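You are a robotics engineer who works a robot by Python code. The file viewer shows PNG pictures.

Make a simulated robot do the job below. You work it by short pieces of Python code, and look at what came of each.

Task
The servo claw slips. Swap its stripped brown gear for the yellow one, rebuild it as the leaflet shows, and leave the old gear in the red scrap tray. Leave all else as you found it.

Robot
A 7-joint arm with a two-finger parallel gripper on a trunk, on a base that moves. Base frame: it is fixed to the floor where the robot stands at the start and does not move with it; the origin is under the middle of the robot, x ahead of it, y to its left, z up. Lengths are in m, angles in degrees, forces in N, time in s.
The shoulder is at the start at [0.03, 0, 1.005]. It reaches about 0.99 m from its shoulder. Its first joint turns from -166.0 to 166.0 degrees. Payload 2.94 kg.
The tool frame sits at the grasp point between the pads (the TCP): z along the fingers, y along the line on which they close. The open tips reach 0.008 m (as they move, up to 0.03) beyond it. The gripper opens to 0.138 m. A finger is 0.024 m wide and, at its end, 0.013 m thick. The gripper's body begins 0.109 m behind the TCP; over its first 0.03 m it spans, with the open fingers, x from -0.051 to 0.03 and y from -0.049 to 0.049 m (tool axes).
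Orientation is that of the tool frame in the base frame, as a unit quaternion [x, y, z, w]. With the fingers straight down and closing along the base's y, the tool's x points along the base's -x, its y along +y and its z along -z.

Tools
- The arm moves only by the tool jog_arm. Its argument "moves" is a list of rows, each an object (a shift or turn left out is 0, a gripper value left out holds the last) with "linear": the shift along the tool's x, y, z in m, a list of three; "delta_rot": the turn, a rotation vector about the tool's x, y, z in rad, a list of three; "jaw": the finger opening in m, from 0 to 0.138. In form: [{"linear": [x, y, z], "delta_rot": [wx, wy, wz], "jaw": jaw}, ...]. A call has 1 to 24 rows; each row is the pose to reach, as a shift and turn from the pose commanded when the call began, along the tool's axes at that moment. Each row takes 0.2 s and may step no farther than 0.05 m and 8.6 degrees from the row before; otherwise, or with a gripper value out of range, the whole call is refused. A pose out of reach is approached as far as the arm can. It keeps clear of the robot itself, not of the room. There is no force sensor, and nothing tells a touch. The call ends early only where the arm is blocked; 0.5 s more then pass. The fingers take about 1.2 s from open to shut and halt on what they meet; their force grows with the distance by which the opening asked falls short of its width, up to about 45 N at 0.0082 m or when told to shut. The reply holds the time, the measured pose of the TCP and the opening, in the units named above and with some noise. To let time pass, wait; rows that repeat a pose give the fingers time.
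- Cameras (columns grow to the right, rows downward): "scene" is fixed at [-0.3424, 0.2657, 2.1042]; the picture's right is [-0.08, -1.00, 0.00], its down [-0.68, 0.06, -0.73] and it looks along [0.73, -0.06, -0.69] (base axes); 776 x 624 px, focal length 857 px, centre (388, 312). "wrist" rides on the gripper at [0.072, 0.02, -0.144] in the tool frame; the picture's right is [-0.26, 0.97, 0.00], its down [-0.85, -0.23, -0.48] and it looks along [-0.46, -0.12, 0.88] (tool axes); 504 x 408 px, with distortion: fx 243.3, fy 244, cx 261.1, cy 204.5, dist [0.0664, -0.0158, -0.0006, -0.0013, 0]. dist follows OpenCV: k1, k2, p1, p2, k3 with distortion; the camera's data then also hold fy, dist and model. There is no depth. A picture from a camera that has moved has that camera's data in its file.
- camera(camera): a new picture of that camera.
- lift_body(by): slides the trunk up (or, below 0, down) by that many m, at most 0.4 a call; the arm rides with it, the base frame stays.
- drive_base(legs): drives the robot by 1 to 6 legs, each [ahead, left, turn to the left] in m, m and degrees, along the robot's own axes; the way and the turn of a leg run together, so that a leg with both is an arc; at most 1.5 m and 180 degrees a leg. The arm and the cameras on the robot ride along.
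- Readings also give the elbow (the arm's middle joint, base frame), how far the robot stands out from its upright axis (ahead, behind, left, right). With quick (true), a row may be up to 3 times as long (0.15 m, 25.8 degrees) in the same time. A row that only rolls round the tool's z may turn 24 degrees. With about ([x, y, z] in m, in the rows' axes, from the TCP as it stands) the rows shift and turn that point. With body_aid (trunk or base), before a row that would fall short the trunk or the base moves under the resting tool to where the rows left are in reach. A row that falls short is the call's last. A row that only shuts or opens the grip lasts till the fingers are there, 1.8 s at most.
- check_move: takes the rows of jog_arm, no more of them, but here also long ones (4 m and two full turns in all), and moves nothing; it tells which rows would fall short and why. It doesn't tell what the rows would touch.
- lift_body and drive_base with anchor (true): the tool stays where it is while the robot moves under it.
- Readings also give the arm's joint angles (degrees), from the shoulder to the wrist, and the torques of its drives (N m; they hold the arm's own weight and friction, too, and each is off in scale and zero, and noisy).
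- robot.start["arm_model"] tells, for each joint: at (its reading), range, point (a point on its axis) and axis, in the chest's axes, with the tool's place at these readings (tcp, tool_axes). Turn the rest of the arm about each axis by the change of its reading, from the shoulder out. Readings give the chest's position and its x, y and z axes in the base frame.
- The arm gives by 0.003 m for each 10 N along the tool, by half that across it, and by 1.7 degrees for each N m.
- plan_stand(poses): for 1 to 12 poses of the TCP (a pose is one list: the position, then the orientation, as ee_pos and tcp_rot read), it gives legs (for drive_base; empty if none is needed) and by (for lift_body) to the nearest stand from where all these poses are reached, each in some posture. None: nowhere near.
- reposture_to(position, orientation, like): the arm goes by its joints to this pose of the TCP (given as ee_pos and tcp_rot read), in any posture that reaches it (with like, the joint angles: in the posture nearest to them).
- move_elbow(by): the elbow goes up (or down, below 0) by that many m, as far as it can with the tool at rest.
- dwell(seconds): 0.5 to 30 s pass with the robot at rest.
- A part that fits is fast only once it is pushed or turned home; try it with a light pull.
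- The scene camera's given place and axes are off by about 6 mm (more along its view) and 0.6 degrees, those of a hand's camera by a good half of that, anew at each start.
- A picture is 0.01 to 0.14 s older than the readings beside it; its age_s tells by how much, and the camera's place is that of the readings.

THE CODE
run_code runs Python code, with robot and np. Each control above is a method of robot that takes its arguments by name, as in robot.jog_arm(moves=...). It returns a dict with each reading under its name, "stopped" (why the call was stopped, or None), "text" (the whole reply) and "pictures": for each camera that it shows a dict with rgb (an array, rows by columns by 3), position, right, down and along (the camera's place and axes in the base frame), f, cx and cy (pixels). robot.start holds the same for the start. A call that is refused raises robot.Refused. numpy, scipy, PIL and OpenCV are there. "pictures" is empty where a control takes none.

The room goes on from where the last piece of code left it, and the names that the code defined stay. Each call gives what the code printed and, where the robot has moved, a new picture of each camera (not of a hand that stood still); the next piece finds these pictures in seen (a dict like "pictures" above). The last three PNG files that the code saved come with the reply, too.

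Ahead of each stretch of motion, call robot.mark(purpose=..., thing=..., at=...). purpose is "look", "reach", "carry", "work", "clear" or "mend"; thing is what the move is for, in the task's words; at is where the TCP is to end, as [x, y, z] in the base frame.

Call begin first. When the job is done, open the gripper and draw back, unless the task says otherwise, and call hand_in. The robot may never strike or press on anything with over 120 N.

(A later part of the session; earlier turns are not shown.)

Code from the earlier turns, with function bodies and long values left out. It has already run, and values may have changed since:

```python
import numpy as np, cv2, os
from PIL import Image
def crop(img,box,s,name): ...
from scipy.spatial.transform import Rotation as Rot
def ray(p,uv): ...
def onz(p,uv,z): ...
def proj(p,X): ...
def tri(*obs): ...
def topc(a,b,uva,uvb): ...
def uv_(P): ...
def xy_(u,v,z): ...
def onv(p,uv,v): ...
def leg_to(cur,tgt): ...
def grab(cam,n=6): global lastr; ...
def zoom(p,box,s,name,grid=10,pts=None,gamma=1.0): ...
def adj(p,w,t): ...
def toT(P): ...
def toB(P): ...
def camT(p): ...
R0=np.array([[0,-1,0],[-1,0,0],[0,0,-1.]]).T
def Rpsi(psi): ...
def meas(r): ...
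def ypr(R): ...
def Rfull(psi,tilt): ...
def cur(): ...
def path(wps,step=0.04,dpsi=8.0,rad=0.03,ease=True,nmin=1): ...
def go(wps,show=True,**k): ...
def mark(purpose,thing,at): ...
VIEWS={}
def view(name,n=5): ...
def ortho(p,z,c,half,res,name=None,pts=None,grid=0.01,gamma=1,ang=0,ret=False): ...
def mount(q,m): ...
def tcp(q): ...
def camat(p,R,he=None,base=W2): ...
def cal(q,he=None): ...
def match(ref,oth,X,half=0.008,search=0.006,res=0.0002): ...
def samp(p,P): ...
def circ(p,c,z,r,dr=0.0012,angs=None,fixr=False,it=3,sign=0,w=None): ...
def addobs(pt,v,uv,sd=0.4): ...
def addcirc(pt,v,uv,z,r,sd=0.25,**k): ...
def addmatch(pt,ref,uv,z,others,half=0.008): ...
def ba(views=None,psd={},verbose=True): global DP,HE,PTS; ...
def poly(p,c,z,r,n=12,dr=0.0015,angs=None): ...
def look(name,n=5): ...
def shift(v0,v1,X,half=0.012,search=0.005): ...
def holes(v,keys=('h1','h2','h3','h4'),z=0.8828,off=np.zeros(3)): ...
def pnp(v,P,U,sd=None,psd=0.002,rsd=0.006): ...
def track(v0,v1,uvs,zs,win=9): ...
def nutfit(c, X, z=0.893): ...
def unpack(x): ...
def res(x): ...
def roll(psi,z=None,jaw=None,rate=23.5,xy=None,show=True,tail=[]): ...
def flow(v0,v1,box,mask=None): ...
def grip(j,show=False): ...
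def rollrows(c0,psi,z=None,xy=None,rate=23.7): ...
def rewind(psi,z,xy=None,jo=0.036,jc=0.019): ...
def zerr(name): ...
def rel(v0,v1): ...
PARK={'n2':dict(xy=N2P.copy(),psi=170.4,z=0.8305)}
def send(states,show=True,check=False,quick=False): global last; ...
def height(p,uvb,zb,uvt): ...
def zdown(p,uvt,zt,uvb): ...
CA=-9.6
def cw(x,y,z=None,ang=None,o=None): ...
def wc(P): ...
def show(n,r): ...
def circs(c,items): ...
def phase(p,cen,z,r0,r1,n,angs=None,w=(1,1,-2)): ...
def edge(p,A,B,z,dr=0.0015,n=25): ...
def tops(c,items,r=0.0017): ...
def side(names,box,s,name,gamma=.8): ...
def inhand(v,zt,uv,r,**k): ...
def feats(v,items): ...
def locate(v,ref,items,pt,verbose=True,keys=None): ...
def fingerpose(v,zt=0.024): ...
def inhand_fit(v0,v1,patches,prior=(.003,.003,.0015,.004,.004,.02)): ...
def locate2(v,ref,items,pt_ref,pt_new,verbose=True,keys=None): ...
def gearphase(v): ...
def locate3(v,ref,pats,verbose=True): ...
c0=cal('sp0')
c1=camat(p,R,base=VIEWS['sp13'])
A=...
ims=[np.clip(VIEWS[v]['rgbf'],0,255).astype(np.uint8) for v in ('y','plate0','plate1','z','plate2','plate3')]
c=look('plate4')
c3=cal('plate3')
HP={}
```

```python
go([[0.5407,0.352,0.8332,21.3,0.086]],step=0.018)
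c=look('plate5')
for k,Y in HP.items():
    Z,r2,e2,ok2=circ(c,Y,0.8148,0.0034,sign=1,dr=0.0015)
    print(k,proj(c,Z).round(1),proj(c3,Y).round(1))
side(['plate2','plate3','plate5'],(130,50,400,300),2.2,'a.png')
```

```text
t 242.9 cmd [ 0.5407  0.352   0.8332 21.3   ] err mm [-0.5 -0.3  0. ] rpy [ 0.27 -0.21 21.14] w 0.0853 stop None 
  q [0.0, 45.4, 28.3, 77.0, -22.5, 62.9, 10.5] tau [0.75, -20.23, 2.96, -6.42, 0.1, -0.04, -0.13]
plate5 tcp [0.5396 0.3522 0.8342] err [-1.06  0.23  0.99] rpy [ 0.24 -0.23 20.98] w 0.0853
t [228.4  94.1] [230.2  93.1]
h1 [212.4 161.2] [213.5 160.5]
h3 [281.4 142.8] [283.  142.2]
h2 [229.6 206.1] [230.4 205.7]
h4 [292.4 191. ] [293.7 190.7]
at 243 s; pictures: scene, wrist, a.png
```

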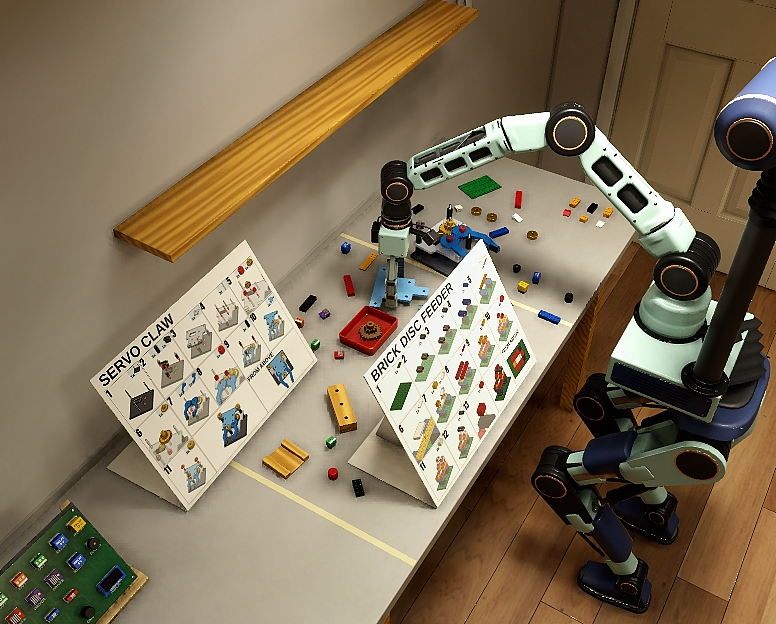

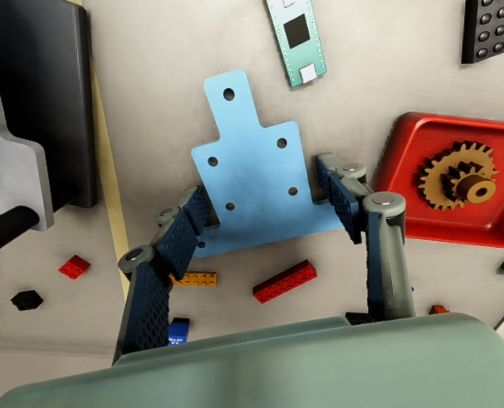

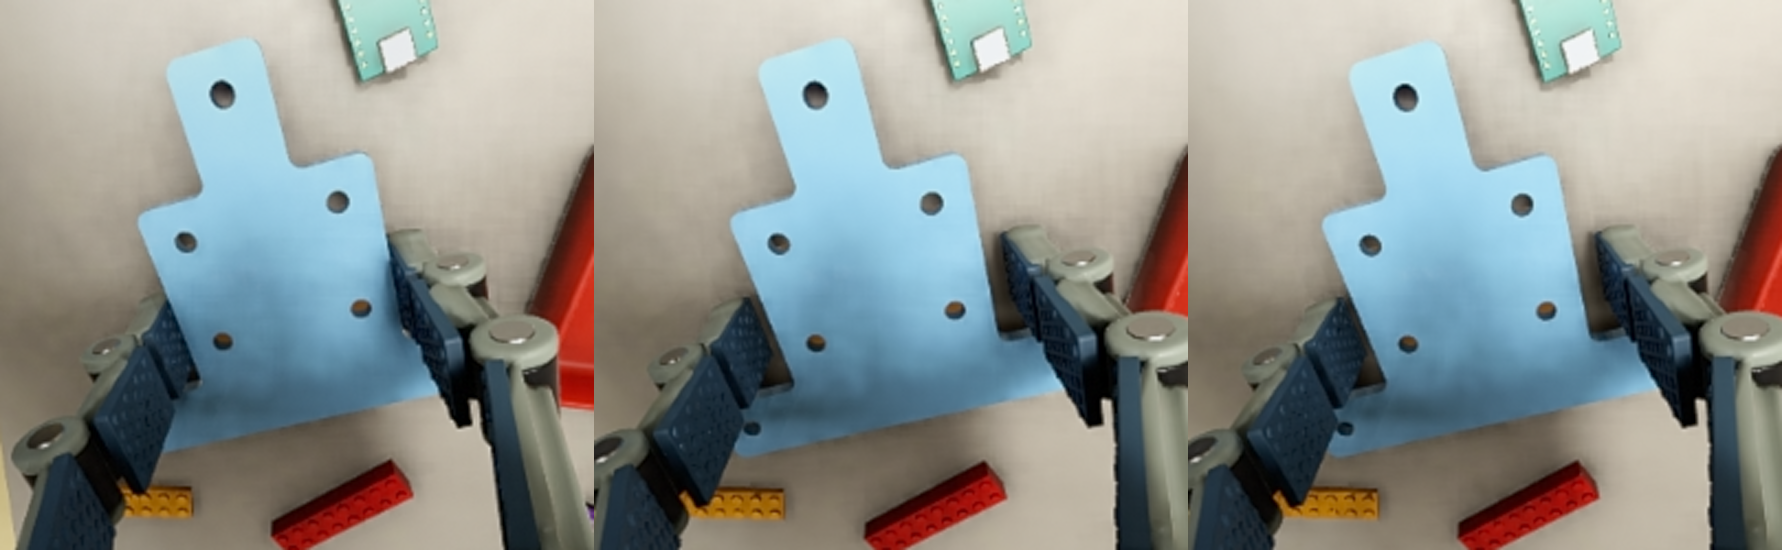

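```python
grip(0.064,True)
c=look('plate6')
pp=[(231,92,9,.0175),(214,160,8,.0175),(283,142,8,.0175),(231,205,7,.0175),(293,190,7,.0175)]
q=camat(np.zeros(3),R0,base=VIEWS['plate6'])
for v in ('plate2','plate6'):
    for (x,y,h,zt) in pp: inhand(v,zt,(x,y),0.0034,sign=1,dr=0.0012)
```

```text
t 243.6 cmd [ 0.5407  0.352   0.8332 21.3   ] err mm [-0.4 -0.3  0.2] rpy [ 0.25 -0.05 21.14] w 0.0719 stop None 
  q [0.1, 45.4, 28.4, 77.1, -22.5, 62.8, 10.4] tau [0.81, -20.2, 3.18, -6.34, 0.15, -0.07, -0.09]
plate6 tcp [0.5397 0.3522 0.8345] err [-0.99  0.19  1.27] rpy [ 0.32 -0.19 20.98] w 0.0719
plate2 in hand [65.04 -0.01 17.5 ] d 6.83 0.05 1.0 [230.72  92.74]
plate2 in hand [ 29.07 -24.1   17.5 ] d 6.69 0.04 1.0 [214.02 159.85]
plate2 in hand [29.09 23.99 17.5 ] d 6.7 0.04 1.0 [283.06 141.55]
plate2 in hand [ -6.88 -24.08  17.5 ] d 6.73 0.06 1.0 [230.83 204.81]
plate2 in hand [-6.93 23.95 17.5 ] d 6.72 0.04 1.0 [293.67 189.88]
plate6 in hand [64.39 -0.04 17.5 ] d 6.76 0.04 1.0 [231.04  93.95]
plate6 in hand [ 28.33 -24.16  17.5 ] d 6.74 0.05 1.0 [214.31 160.9 ]
plate6 in hand [28.21 24.04 17.5 ] d 6.83 0.03 1.0 [283.43 142.84]
plate6 in hand [ -7.67 -24.26  17.5 ] d 6.73 0.05 1.0 [230.94 205.76]
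plate6 in hand [-7.81 24.   17.5 ] d 6.75 0.05 1.0 [293.98 190.94]
at 244 s; pictures: scene, wrist
```

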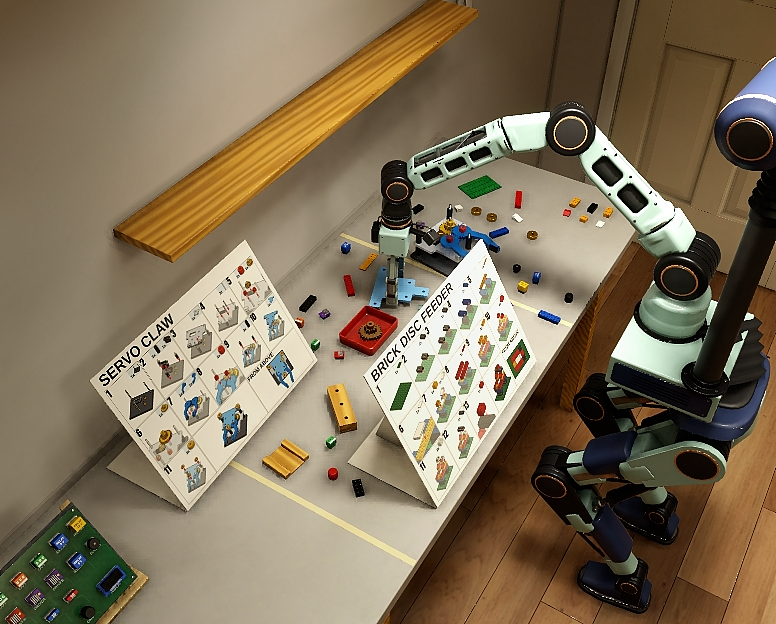

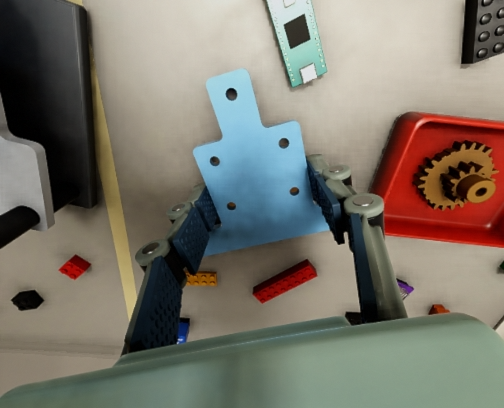

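```python
mark('carry','top plate',[0.7293,0.3262,0.9005])
go([[0.5407,0.352,0.885,21.3,0.064],[0.560,0.349,0.945,16,0.064],[0.7293,0.3262,0.945,-9.6,0.064],[0.7293,0.3262,0.920,-9.6,0.064]],step=0.035,dpsi=6,rad=0.02)
c=look('plate7')
for (x,y,h,zt) in pp: inhand('plate7',zt,(x,y),0.0034,sign=1,dr=0.0012)
side(['plate1','plate7'],(130,20,380,270),3.5,'a.png')
```

```text
t 246.1 cmd [ 0.7293  0.3262  0.92   -9.6   ] err mm [ 1.8 -3.4 -0.4] rpy [-0.17 -0.42 -9.33] w 0.0719 stop None 
  q [17.7, 30.5, 23.2, 85.3, -12.9, 67.0, 17.3] tau [-0.14, -17.41, 1.62, -7.05, 0.01, 0.01, -0.09]
plate7 tcp [0.7295 0.3219 0.9195] err [ 0.23 -4.33 -0.47] rpy [-0.07 -0.36 -9.45] w 0.0719
plate7 in hand [64.5  -0.12 17.5 ] d 6.72 0.09 1.0 [230.85  93.78]
plate7 in hand [ 28.34 -24.2   17.5 ] d 6.72 0.05 1.0 [214.26 160.9 ]
plate7 in hand [28.16 24.04 17.5 ] d 6.8 0.05 1.0 [283.44 142.91]
plate7 in hand [ -7.67 -24.29  17.5 ] d 6.68 0.05 1.0 [230.9  205.77]
plate7 in hand [-7.78 23.97 17.5 ] d 6.87 0.05 1.0 [293.93 190.91]
at 246 s; pictures: scene, wrist, a.png
```

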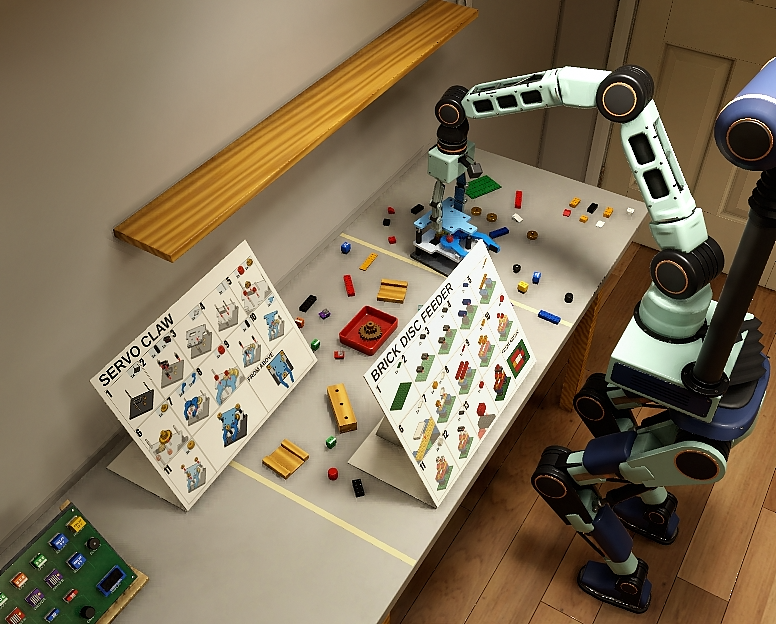

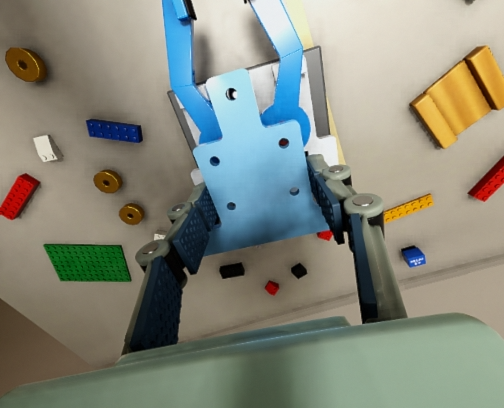

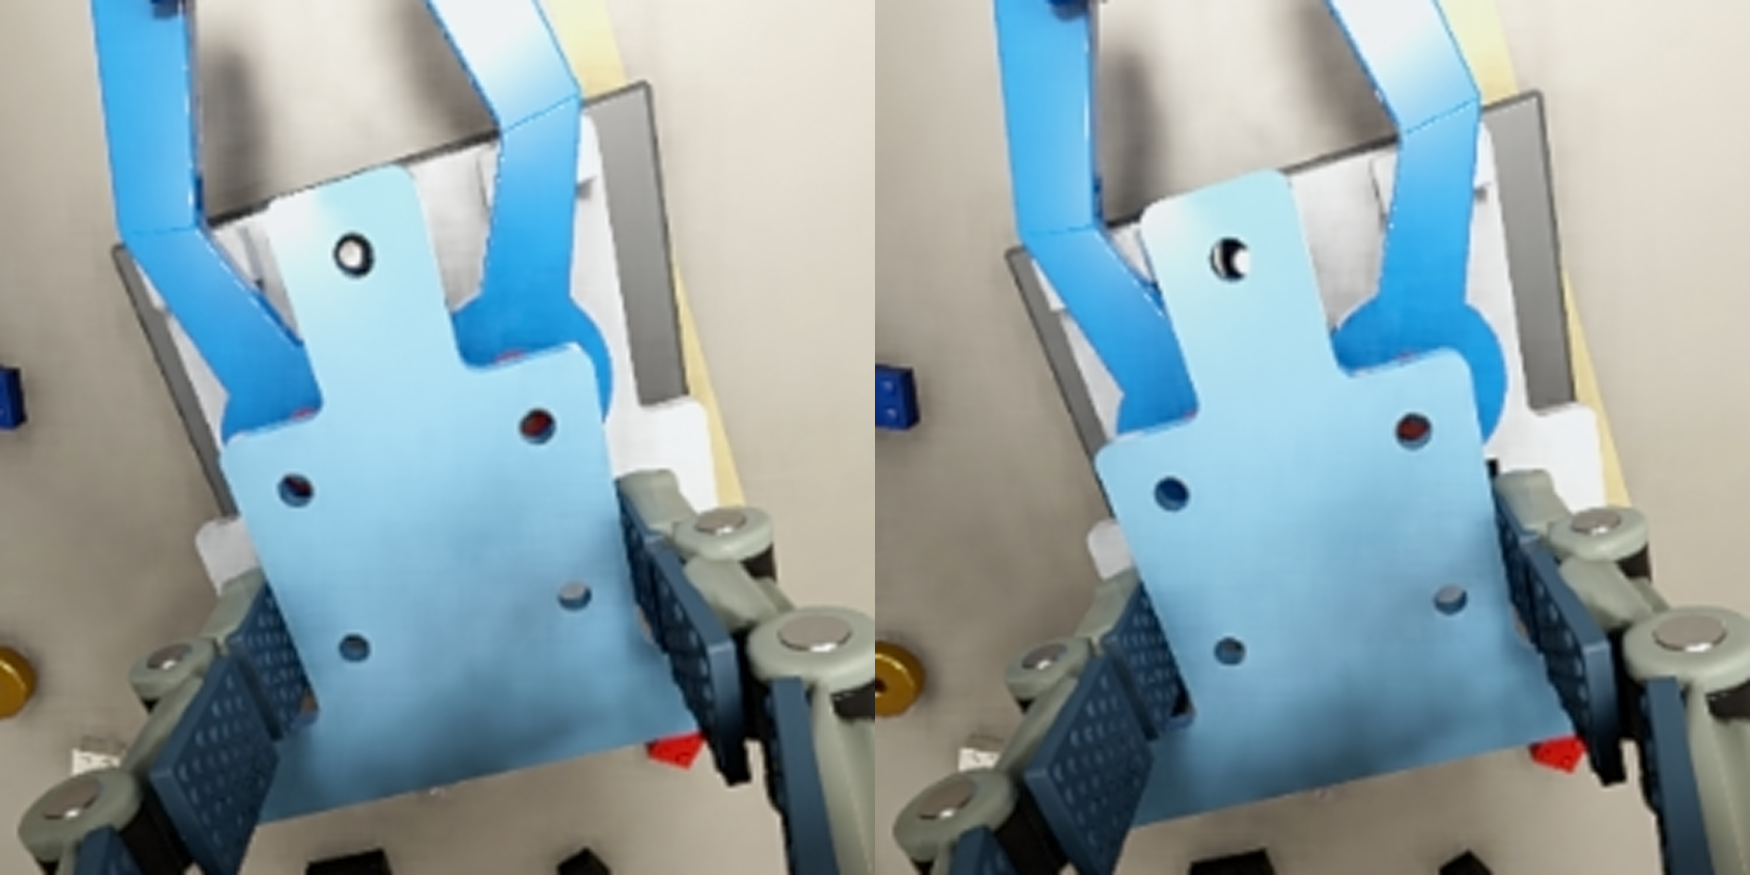

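```python
r0=cal('plate0')
PF={}
for k,(x,y,z,h) in {'b1':(320,43,.805,.007),'b2':(160,93,.805,.007),'blue':(100,133,.807,.028),'n1':(95,188,.8075,.016),'n2':(122,222,.8075,.016),'gr':(112,270,.801,.018),'gr2':(38,265,.801,.018),'blk':(229,279,.807,.016),'red':(273,297,.805,.012),'blk2':(301,279,.805,.012),'bl':(422,263,.807,.016),'wh':(25,152,.807,.016),'or':(432,205,.801,.014)}.items():
    PF[k]=(onz(r0,(x,y),z),h)
pS,RS=tcp(VIEWS['plate0'])
def inh(v):
    q=camat(np.zeros(3),R0,base=VIEWS[v]);o=[]
    for (x,y,h,zt) in pp:
        Y,rr,e,ok=circ(q,onz(q,(x,y),-zt),-zt,0.0034,sign=1,dr=0.0012);o.append(R0.T@Y)
    return np.array(o)
H0=inh('plate2');H7=inh('plate6')
print((inh('plate1')-H0)*1000)
def loc(v,ref,pats,search=0.005):
    c0,c1=cal(ref),cal(v);P=[];U=[];ks=[]
    for k,(X,h) in pats.items():
        m,s=match(c0,c1,np.array(X),h,search,res=0.0002)
        if m is not None and s>0.85:P.append(X);U.append(m);ks.append(k)
    p,R,e=pnp(v,P,U,sd=[.15]*len(P),psd=0.001,rsd=0.003)
    print(v,'vs',ref,len(ks),'res',round(e,2),'rpy',ypr(R).round(2));return p,R
Rc_=Rot.from_euler('z',CA,degrees=True).as_matrix()
def plateoff(v,H=None):
    H=H7 if H is None else H
    p,R=loc(v,'plate0',PF)
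    A=np.vstack([H,H[3:].mean(0)+[[-.0275,.058,0],[-.0275,-.058,0]]]);B=np.vstack([H0,H0[3:].mean(0)+[[-.0275,.058,0],[-.0275,-.058,0]]])
    d=(p+A@R.T)-(pS+B@RS.T)
    print('claw-frame offsets mm (front, aR, aL, aG, -, rearL, rearR)\n',(d@Rc_*1000).round(2).T,'\n mean T',(d.mean(0)*1000).round(2));return d.mean(0)
plateoff('plate1',H0);plateoff('plate7')
```

```text
[[ 0.0548  0.0211  0.    ]
 [ 0.007  -0.0264  0.    ]
 [-0.0364  0.0695  0.    ]
 [-0.0312 -0.0257  0.    ]
 [ 0.0348  0.0117  0.    ]]
plate1 vs plate0 13 res 0.85 rpy [ 0.11  0.29 -9.86]
claw-frame offsets mm (front, aR, aL, aG, -, rearL, rearR)
 [[-2.26 -2.28 -2.28 -2.3  -2.3  -2.31 -2.31]
 [-0.61 -0.59 -0.62 -0.59 -0.62 -0.64 -0.57]
 [18.16 18.17 18.21 18.21 18.24 18.3  18.21]] 
 mean T [-2.36 -0.22 18.21]
plate7 vs plate0 12 res 1.63 rpy [-0.08 -0.26 -9.52]
claw-frame offsets mm (front, aR, aL, aG, -, rearL, rearR)
 [[ 0.68  0.49  0.37  0.36  0.14  0.07  0.07]
 [-2.1  -1.85 -2.02 -1.8  -2.02 -2.28 -1.53]
 [19.53 19.65 19.23 19.57 19.14 18.78 19.8 ]] 
 mean T [-0.02 -1.97 19.38]
at 246 s; pictures: none, as the robot has not moved
```

```python
HB=pS+H0@RS.T
print('plate0 holes',HB)
res={}
for v in ('x','y','open0'):
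    p,R=loc(v,'plate0',PF);cv=camat(p,R,base=VIEWS[v]);res[v]=cv
    if v!='open0':
        o=[]
        for X in HB:
            try:
                Y,r,e,ok=circ(cv,X,X[2],0.0034,sign=1,dr=0.0008);o.append(np.r_[((Y-X)@Rc_*1000)[:2],r*2000,e*1000])
            except: o.append([np.nan]*4)
        print(np.array(o).round(2).T)
# tips on the plate0-frame nominal grid
A=np.vstack([H0,H0[3:].mean(0)+[[-.0275,.058,0],[-.0275,-.058,0]]]);HA=pS+A@RS.T
zt=HB[:,2].mean()-0.8828
ims=[]
p,R=loc('sp13','plate0',PF,search=0.008);res['sp13']=camat(p,R,base=VIEWS['sp13'])
for v in ('x','y','open0','sp13'):
    row=[]
    for i,z in ((0,.889),(1,.885),(2,.885),(3,.885),(5,.889),(6,.889)):
        X=np.r_[HA[i,:2],z+zt]
        im=ortho(res[v],X[2],X,0.006,0.00005,ret=True,ang=CA,gamma=.8).astype(np.uint8).copy()
        cv2.circle(im,(120,120),66,(0,255,0),1);cv2.drawMarker(im,(120,120),(255,0,255),cv2.MARKER_CROSS,10)
        row.append(im)
    ims.append(np.hstack(row))
Image.fromarray(np.vstack(ims)).save('a.png')
```

```text
plate0 holes [[0.7185 0.2623 0.8823]
 [0.7484 0.2936 0.8823]
 [0.7011 0.3019 0.8825]
 [0.7546 0.3291 0.8823]
 [0.7073 0.3374 0.8825]]
x vs plate0 9 res 0.5 rpy [-0.29 -0.1  -9.98]
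[[-0.83 -1.   -1.25 -0.99 -1.24]
 [-0.25 -0.21 -0.16 -0.05 -0.22]
 [ 7.25  7.01  6.94  7.13  6.75]
 [ 0.11  0.09  0.05  0.06  0.07]]
y vs plate0 12 res 0.24 rpy [ 0.03  0.24 -9.88]
[[-0.65 -0.91 -1.11 -0.78 -1.13]
 [-0.24 -0.18 -0.2  -0.01 -0.16]
 [ 7.4   7.02  6.88  7.17  6.73]
 [ 0.16  0.06  0.05  0.09  0.05]]
open0 vs plate0 9 res 0.8 rpy [-0.07 -0.13 -9.77]
sp13 vs plate0 11 res 0.86 rpy [ 0.14 -0.09 -9.63]
at 246 s; pictures: a.png
```

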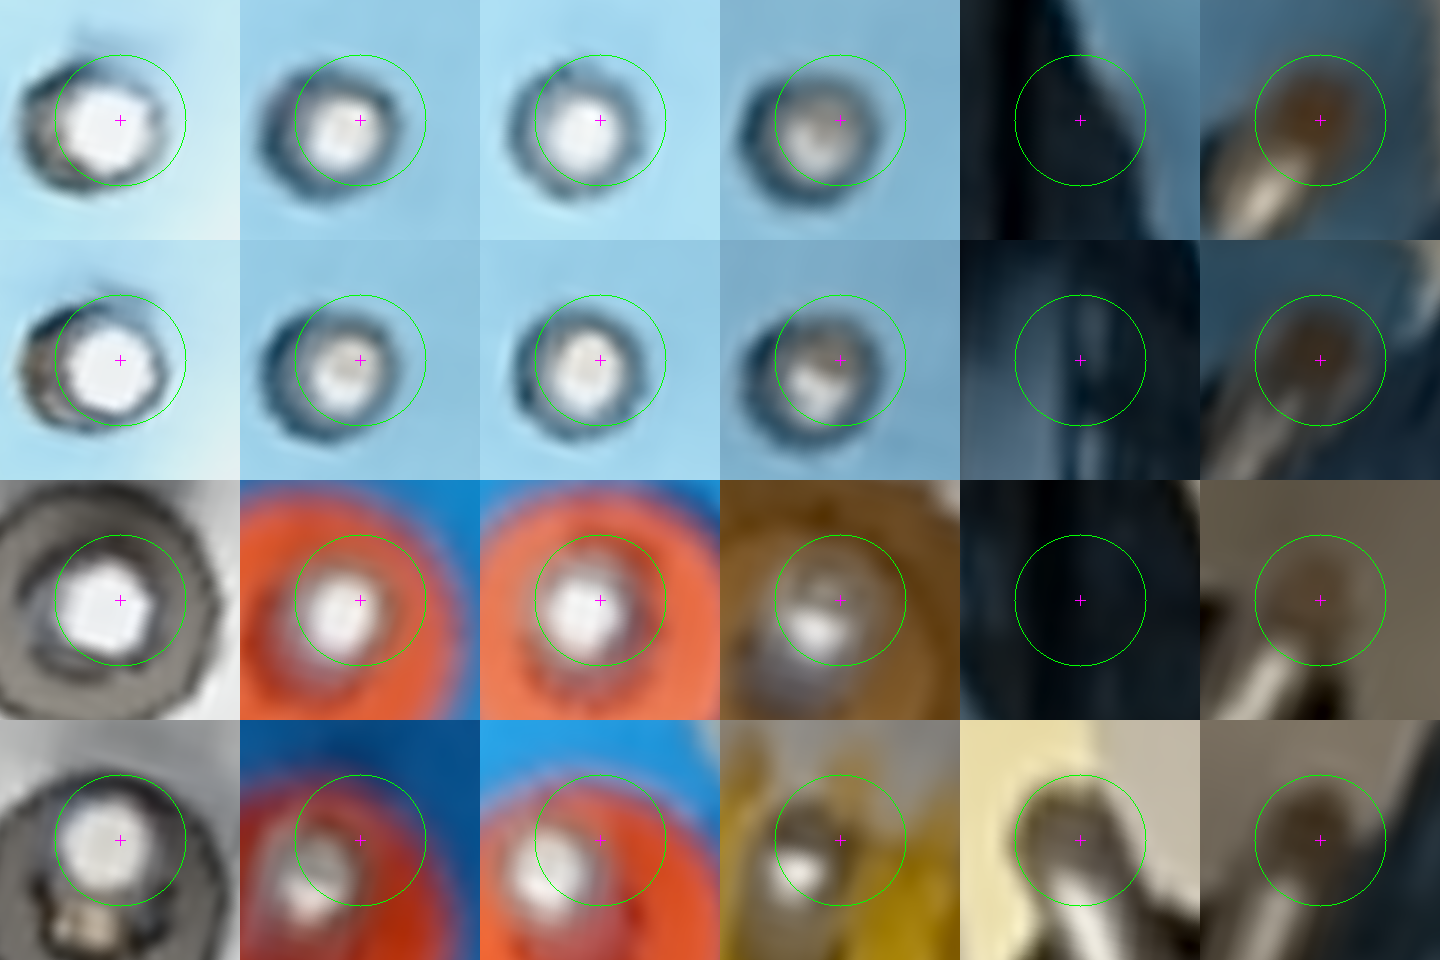

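```python
send([[0.7281,0.3279,0.9152,-9.85,0.064]])
c=look('plate8');d=plateoff('plate8')
side(['plate7','plate8'],(180,60,320,220),5,'a.png')
```

```text
t 246.7 cmd [ 0.7281  0.3279  0.9152 -9.85  ] err mm [-0.2 -2.7  0.7] rpy [-0.07 -0.47 -9.84] w 0.0719 stop None 
  q [17.2, 31.0, 23.0, 85.2, -13.1, 66.6, 18.2] tau [0.18, -16.61, 2.01, -7.28, 0.14, -0.07, -0.11]
plate8 tcp [0.7282 0.3263 0.916 ] err [ 0.09 -1.62  0.76] rpy [  0.01  -0.4  -10.08] w 0.0719
plate8 vs plate0 13 res 1.05 rpy [ -0.04  -0.28 -10.06]
claw-frame offsets mm (front, aR, aL, aG, -, rearL, rearR)
 [[-2.67 -2.52 -2.64 -2.31 -2.53 -2.34 -2.34]
 [-0.17 -0.15  0.12 -0.1   0.12  0.18 -0.16]
 [15.52 15.68 15.24 15.62 15.18 14.83 15.89]] 
 mean T [-2.45  0.39 15.42]
at 247 s; pictures: scene, wrist, a.png
```

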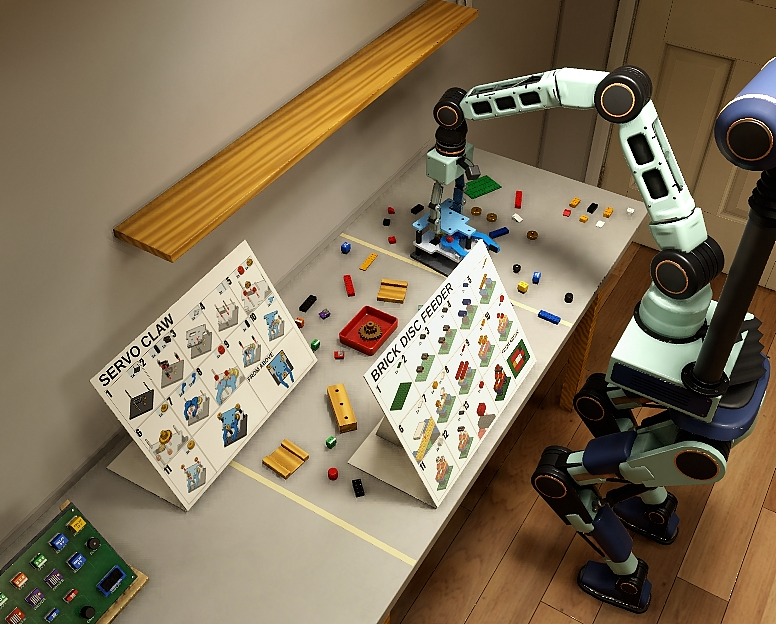

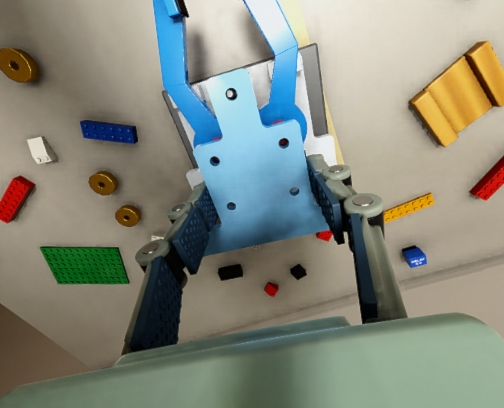

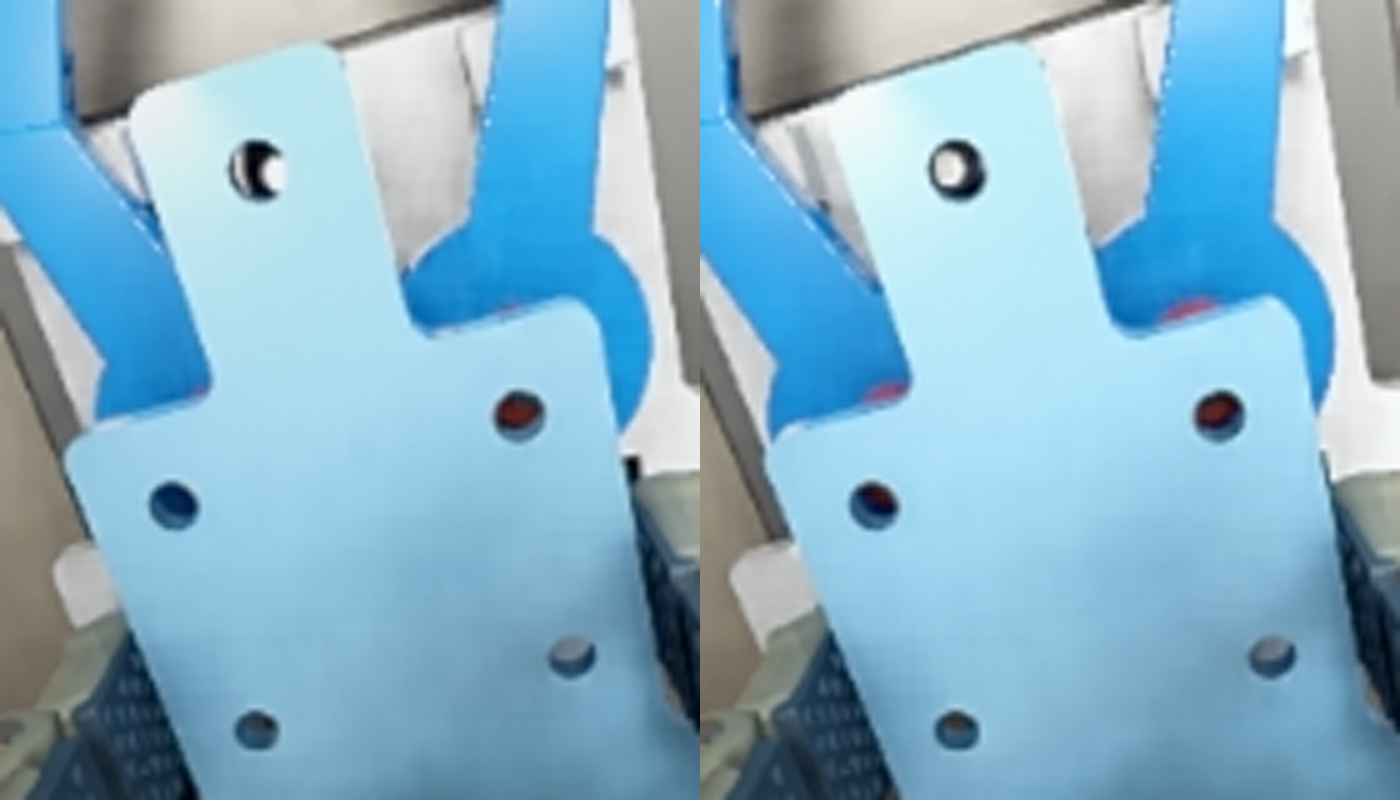

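```python
send([[0.7289,0.3277,0.9135,-9.8,0.064]])
c=look('plate9');d=plateoff('plate9')
```

```text
t 247.3 cmd [ 0.7289  0.3277  0.9135 -9.8   ] err mm [ 0.  -0.5  0.9] rpy [-0.07 -0.47 -9.84] w 0.0719 stop None 
  q [17.3, 31.1, 22.9, 85.3, -13.1, 66.4, 18.0] tau [0.63, -17.35, 1.97, -7.32, 0.15, 0.04, -0.17]
plate9 tcp [0.7291 0.3257 0.9136] err [ 0.17 -2.05  0.13] rpy [-0.06 -0.32 -9.96] w 0.0719
plate9 vs plate0 13 res 1.05 rpy [ -0.08  -0.24 -10.02]
claw-frame offsets mm (front, aR, aL, aG, -, rearL, rearR)
 [[-1.34 -1.22 -1.33 -1.03 -1.25 -1.08 -1.08]
 [ 0.13  0.17  0.41  0.21  0.41  0.44  0.19]
 [13.91 14.03 13.62 13.94 13.54 13.18 14.16]] 
 mean T [-1.13  0.47 13.77]
at 247 s; pictures: scene, wrist
```

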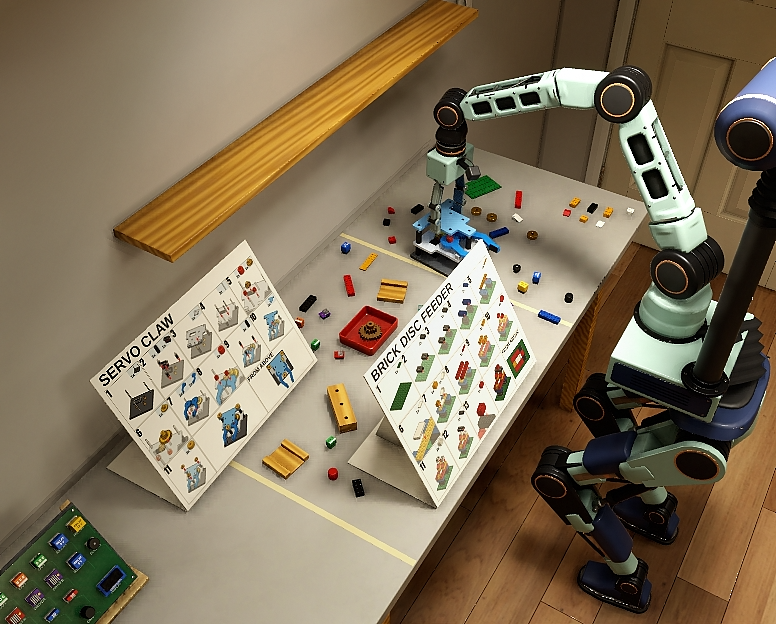

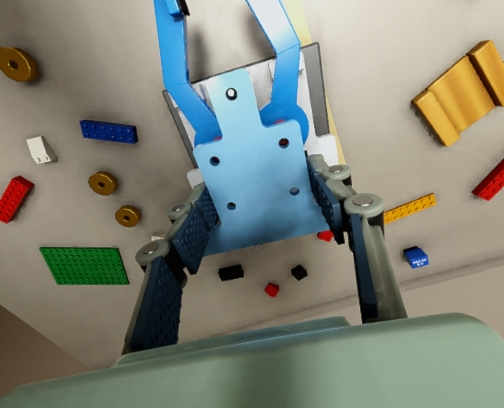

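```python
send([[0.7288,0.3272,0.9100,-9.75,0.064]])
print(zerr('plate10'));d=plateoff('plate10');print(((inh('plate10')-H7)*1000).round(2).T)
side(['plate9','plate10'],(180,60,320,260),4,'a.png')
```

```text
t 248.1 cmd [ 0.7288  0.3272  0.91   -9.75  ] err mm [ 1.1 -0.6 -0.6] rpy [ 0.06 -0.15 -9.7 ] w 0.0719 stop None 
  q [17.5, 31.2, 23.0, 85.8, -13.0, 65.5, 17.8] tau [-0.13, -17.9, 2.68, -7.83, 0.32, -0.41, -0.05]
plate10 tcp [0.7292 0.3254 0.9101] err [ 0.39 -1.81  0.11] rpy [ 0.13 -0.12 -9.84] w 0.0719
-0.24442025243198717
plate10 vs plate0 13 res 0.96 rpy [ 0.11 -0.01 -9.87]
claw-frame offsets mm (front, aR, aL, aG, -, rearL, rearR)
 [[-1.1  -1.07 -1.19 -0.98 -1.2  -1.11 -1.1 ]
 [ 0.21  0.31  0.43  0.36  0.43  0.37  0.42]
 [ 9.92 10.07  9.86 10.1   9.89  9.77 10.28]] 
 mean T [-1.03  0.55  9.99]
[[ 0.14 -0.   -0.05 -0.05  0.01]
 [-0.03 -0.01 -0.04 -0.04  0.01]
 [ 0.    0.    0.    0.    0.  ]]
at 248 s; pictures: scene, wrist, a.png
```

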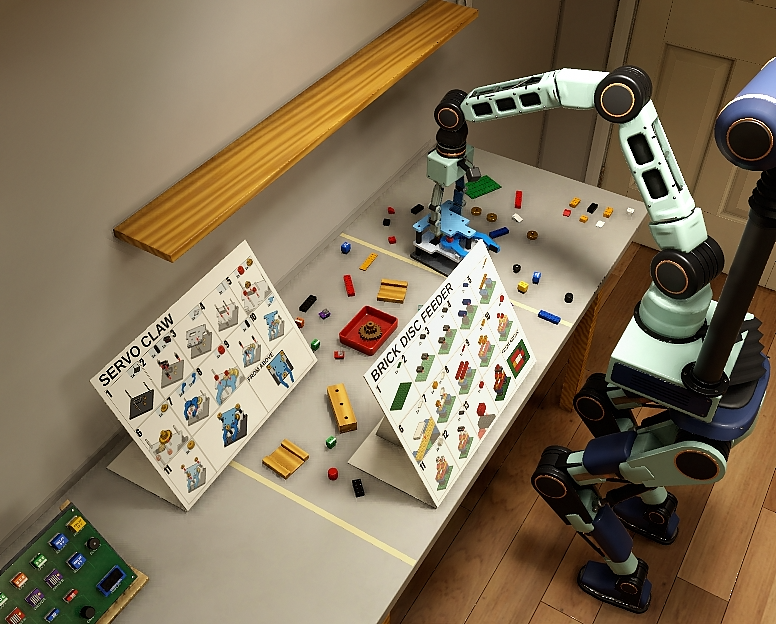

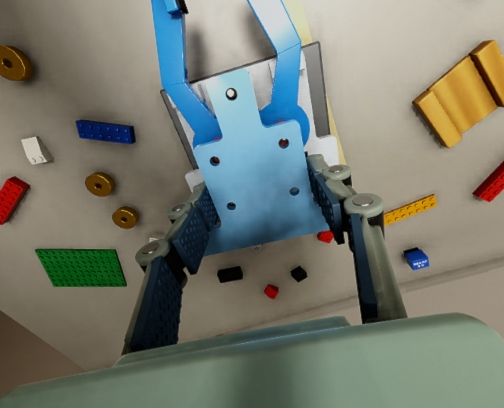

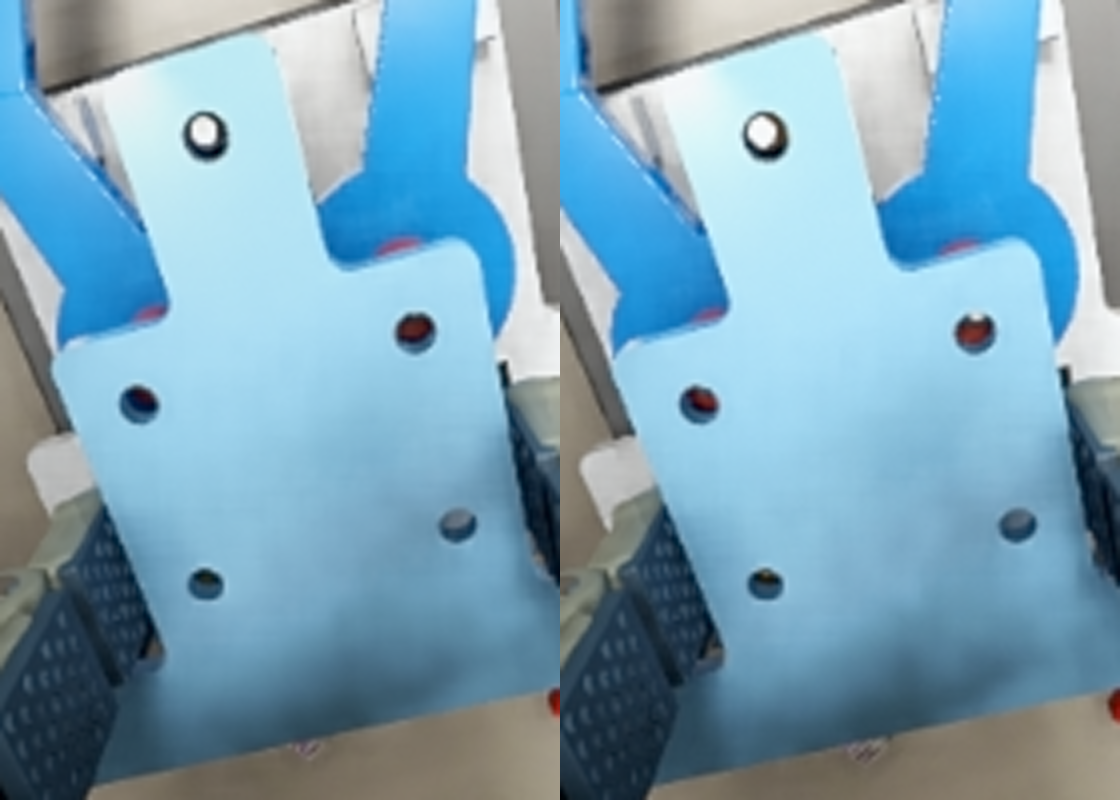

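```python
send([[0.7284,0.3262,0.9088,-9.75,0.064]])
print(zerr('plate11'));d=plateoff('plate11');print(((inh('plate11')-H7)*1000).round(2).T)
side(['plate10','plate11'],(180,60,320,260),4,'a.png')
```

```text
t 248.4 cmd [ 0.7284  0.3262  0.9088 -9.75  ] err mm [1.5 0.2 0.5] rpy [ 0.21 -0.09 -9.7 ] w 0.0719 stop None 
  q [17.5, 31.1, 23.0, 86.0, -13.0, 65.4, 17.8] tau [-0.55, -17.39, 2.52, -6.95, 0.65, -0.05, 0.03]
plate11 tcp [0.7291 0.3253 0.9101] err [ 0.72 -0.94  1.32] rpy [ 0.22 -0.13 -9.84] w 0.0719
0.9122930305409671
plate11 vs plate0 13 res 0.93 rpy [ 0.16 -0.02 -9.87]
claw-frame offsets mm (front, aR, aL, aG, -, rearL, rearR)
 [[-1.11 -1.09 -1.21 -1.   -1.22 -1.12 -1.12]
 [ 0.16  0.26  0.38  0.31  0.38  0.32  0.37]
 [ 9.86 10.04  9.82 10.11  9.89  9.78 10.32]] 
 mean T [-1.06  0.5   9.97]
[[ 0.14 -0.   -0.05 -0.04  0.02]
 [-0.03 -0.02 -0.04 -0.04 -0.  ]
 [ 0.    0.    0.    0.    0.  ]]
at 248 s; pictures: scene, wrist, a.png
```

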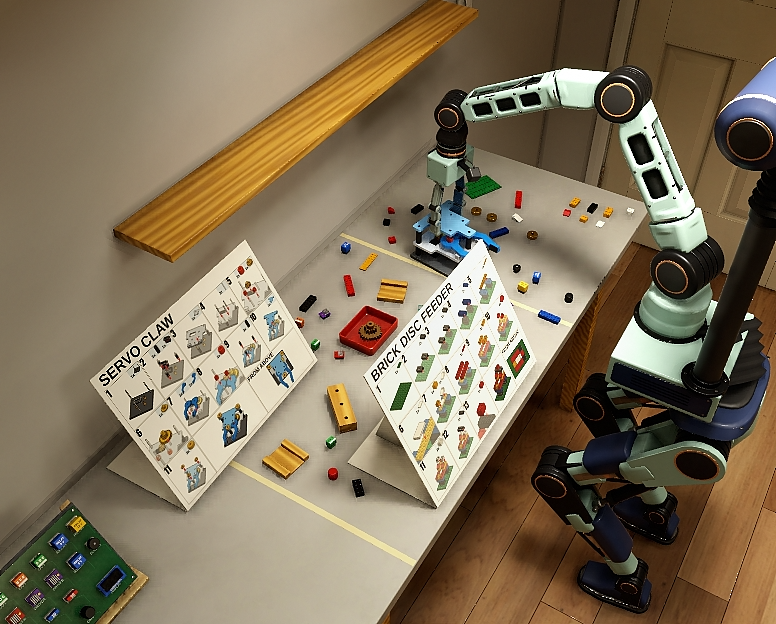

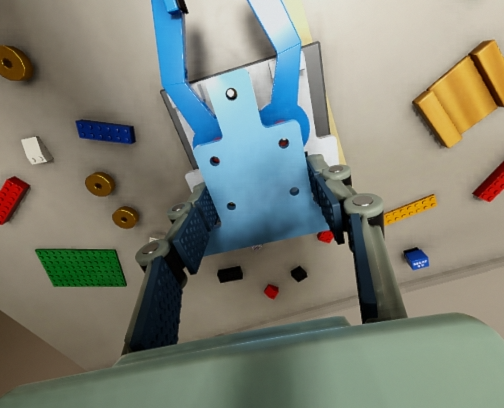

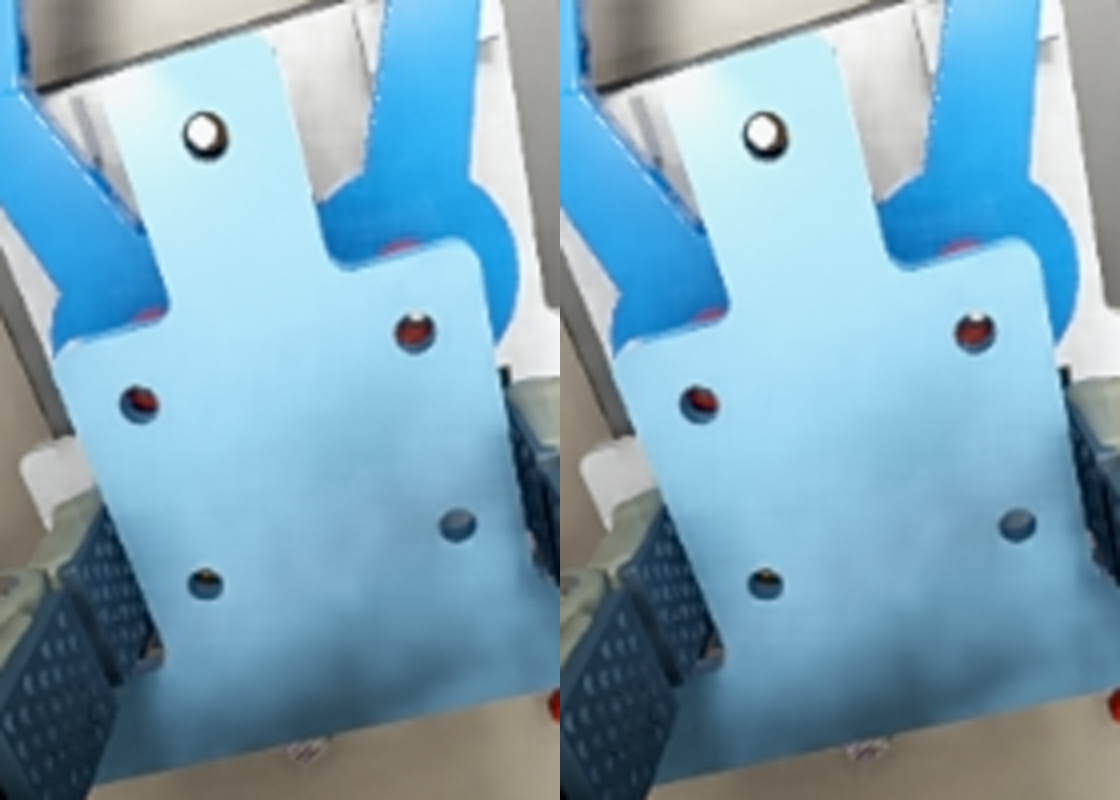

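```python
send([[0.7286,0.3254,0.9068,-9.75,0.064]])
print(zerr('plate12'));d=plateoff('plate12');print(((inh('plate12')-H7)*1000).round(2).T)
side(['plate11','plate12'],(180,60,320,260),4,'a.png')
```

```text
t 248.9 cmd [ 0.7286  0.3254  0.9068 -9.75  ] err mm [ 0.4 -1.2  0.1] rpy [ 0.32 -0.13 -9.59] w 0.0719 stop None 
  q [17.5, 31.0, 22.9, 86.7, -13.1, 64.7, 18.0] tau [-0.62, -17.2, 3.26, -6.48, 0.98, 0.09, -0.01]
plate12 tcp [0.7287 0.325  0.9076] err [ 0.13 -0.44  0.78] rpy [ 0.4  -0.2  -9.76] w 0.0719
0.4422735100153563
plate12 vs plate0 13 res 0.64 rpy [ 0.29 -0.07 -9.86]
claw-frame offsets mm (front, aR, aL, aG, -, rearL, rearR)
 [[-1.17 -1.15 -1.27 -1.06 -1.29 -1.19 -1.19]
 [-1.2  -1.1  -0.99 -1.05 -0.99 -1.05 -0.98]
 [ 6.66  6.94  6.68  7.08  6.82  6.75  7.38]] 
 mean T [-1.35 -0.84  6.9 ]
[[-0.07 -0.04  0.06 -0.08 -0.01]
 [-0.1  -0.01 -0.   -0.01 -0.01]
 [ 0.    0.    0.    0.    0.  ]]
at 249 s; pictures: scene, wrist, a.png
```

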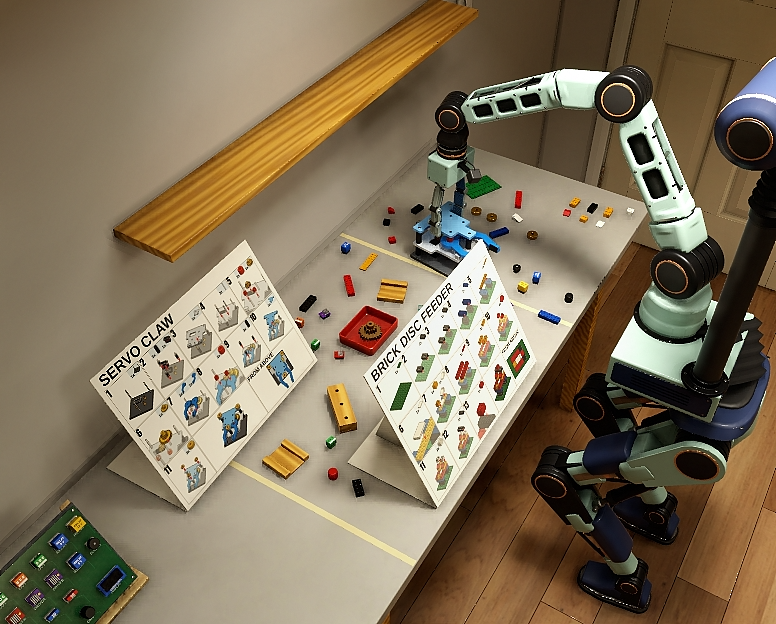

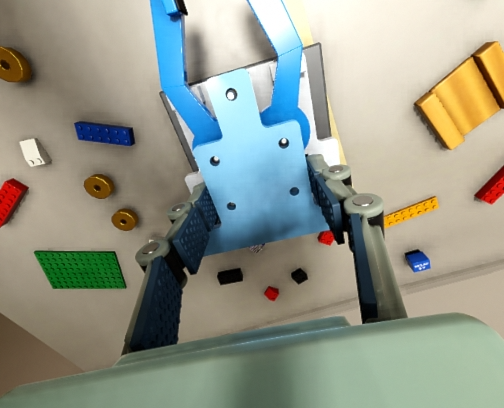

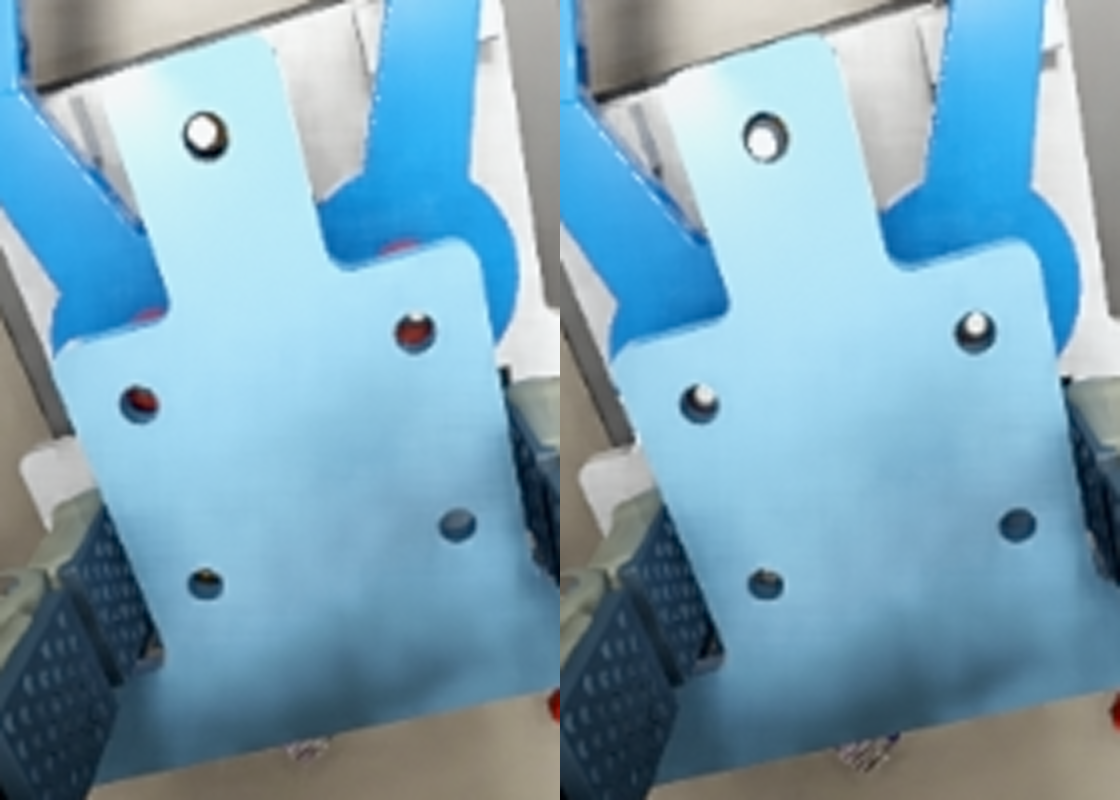

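```python
send([[0.7291,0.3258,0.9048,-9.75,0.064],[0.7294,0.3261,0.9025,-9.75,0.064]])
print(zerr('plate13'));d=plateoff('plate13');print(((inh('plate13')-H7)*1000).round(2).T)
side(['plate12','plate13','plate0'],(180,60,320,260),4,'a.png')
```

```text
t 249.7 cmd [ 0.7294  0.3261  0.9025 -9.75  ] err mm [-0.1 -1.8 -0.2] rpy [ 0.21 -0.09 -9.59] w 0.0719 stop None 
  q [17.5, 31.4, 22.8, 86.8, -13.1, 64.3, 17.9] tau [-1.42, -16.85, 2.6, -7.05, 0.69, -0.15, -0.07]
plate13 tcp [0.7287 0.3241 0.9039] err [-0.68 -2.04  1.35] rpy [ 0.16 -0.16 -9.73] w 0.0719
0.57594434917696
plate13 vs plate0 13 res 0.42 rpy [ 0.2  -0.01 -9.87]
claw-frame offsets mm (front, aR, aL, aG, -, rearL, rearR)
 [[-1.17 -1.15 -1.27 -1.06 -1.28 -1.18 -1.18]
 [-0.72 -0.62 -0.5  -0.57 -0.5  -0.56 -0.5 ]
 [ 2.84  3.04  2.83  3.13  2.92  2.84  3.36]] 
 mean T [-1.26 -0.36  2.99]
[[-0.05  0.05  0.03  0.05 -0.01]
 [-0.3   0.03  0.01  0.06 -0.02]
 [ 0.    0.    0.    0.    0.  ]]
at 250 s; pictures: scene, wrist, a.png
```

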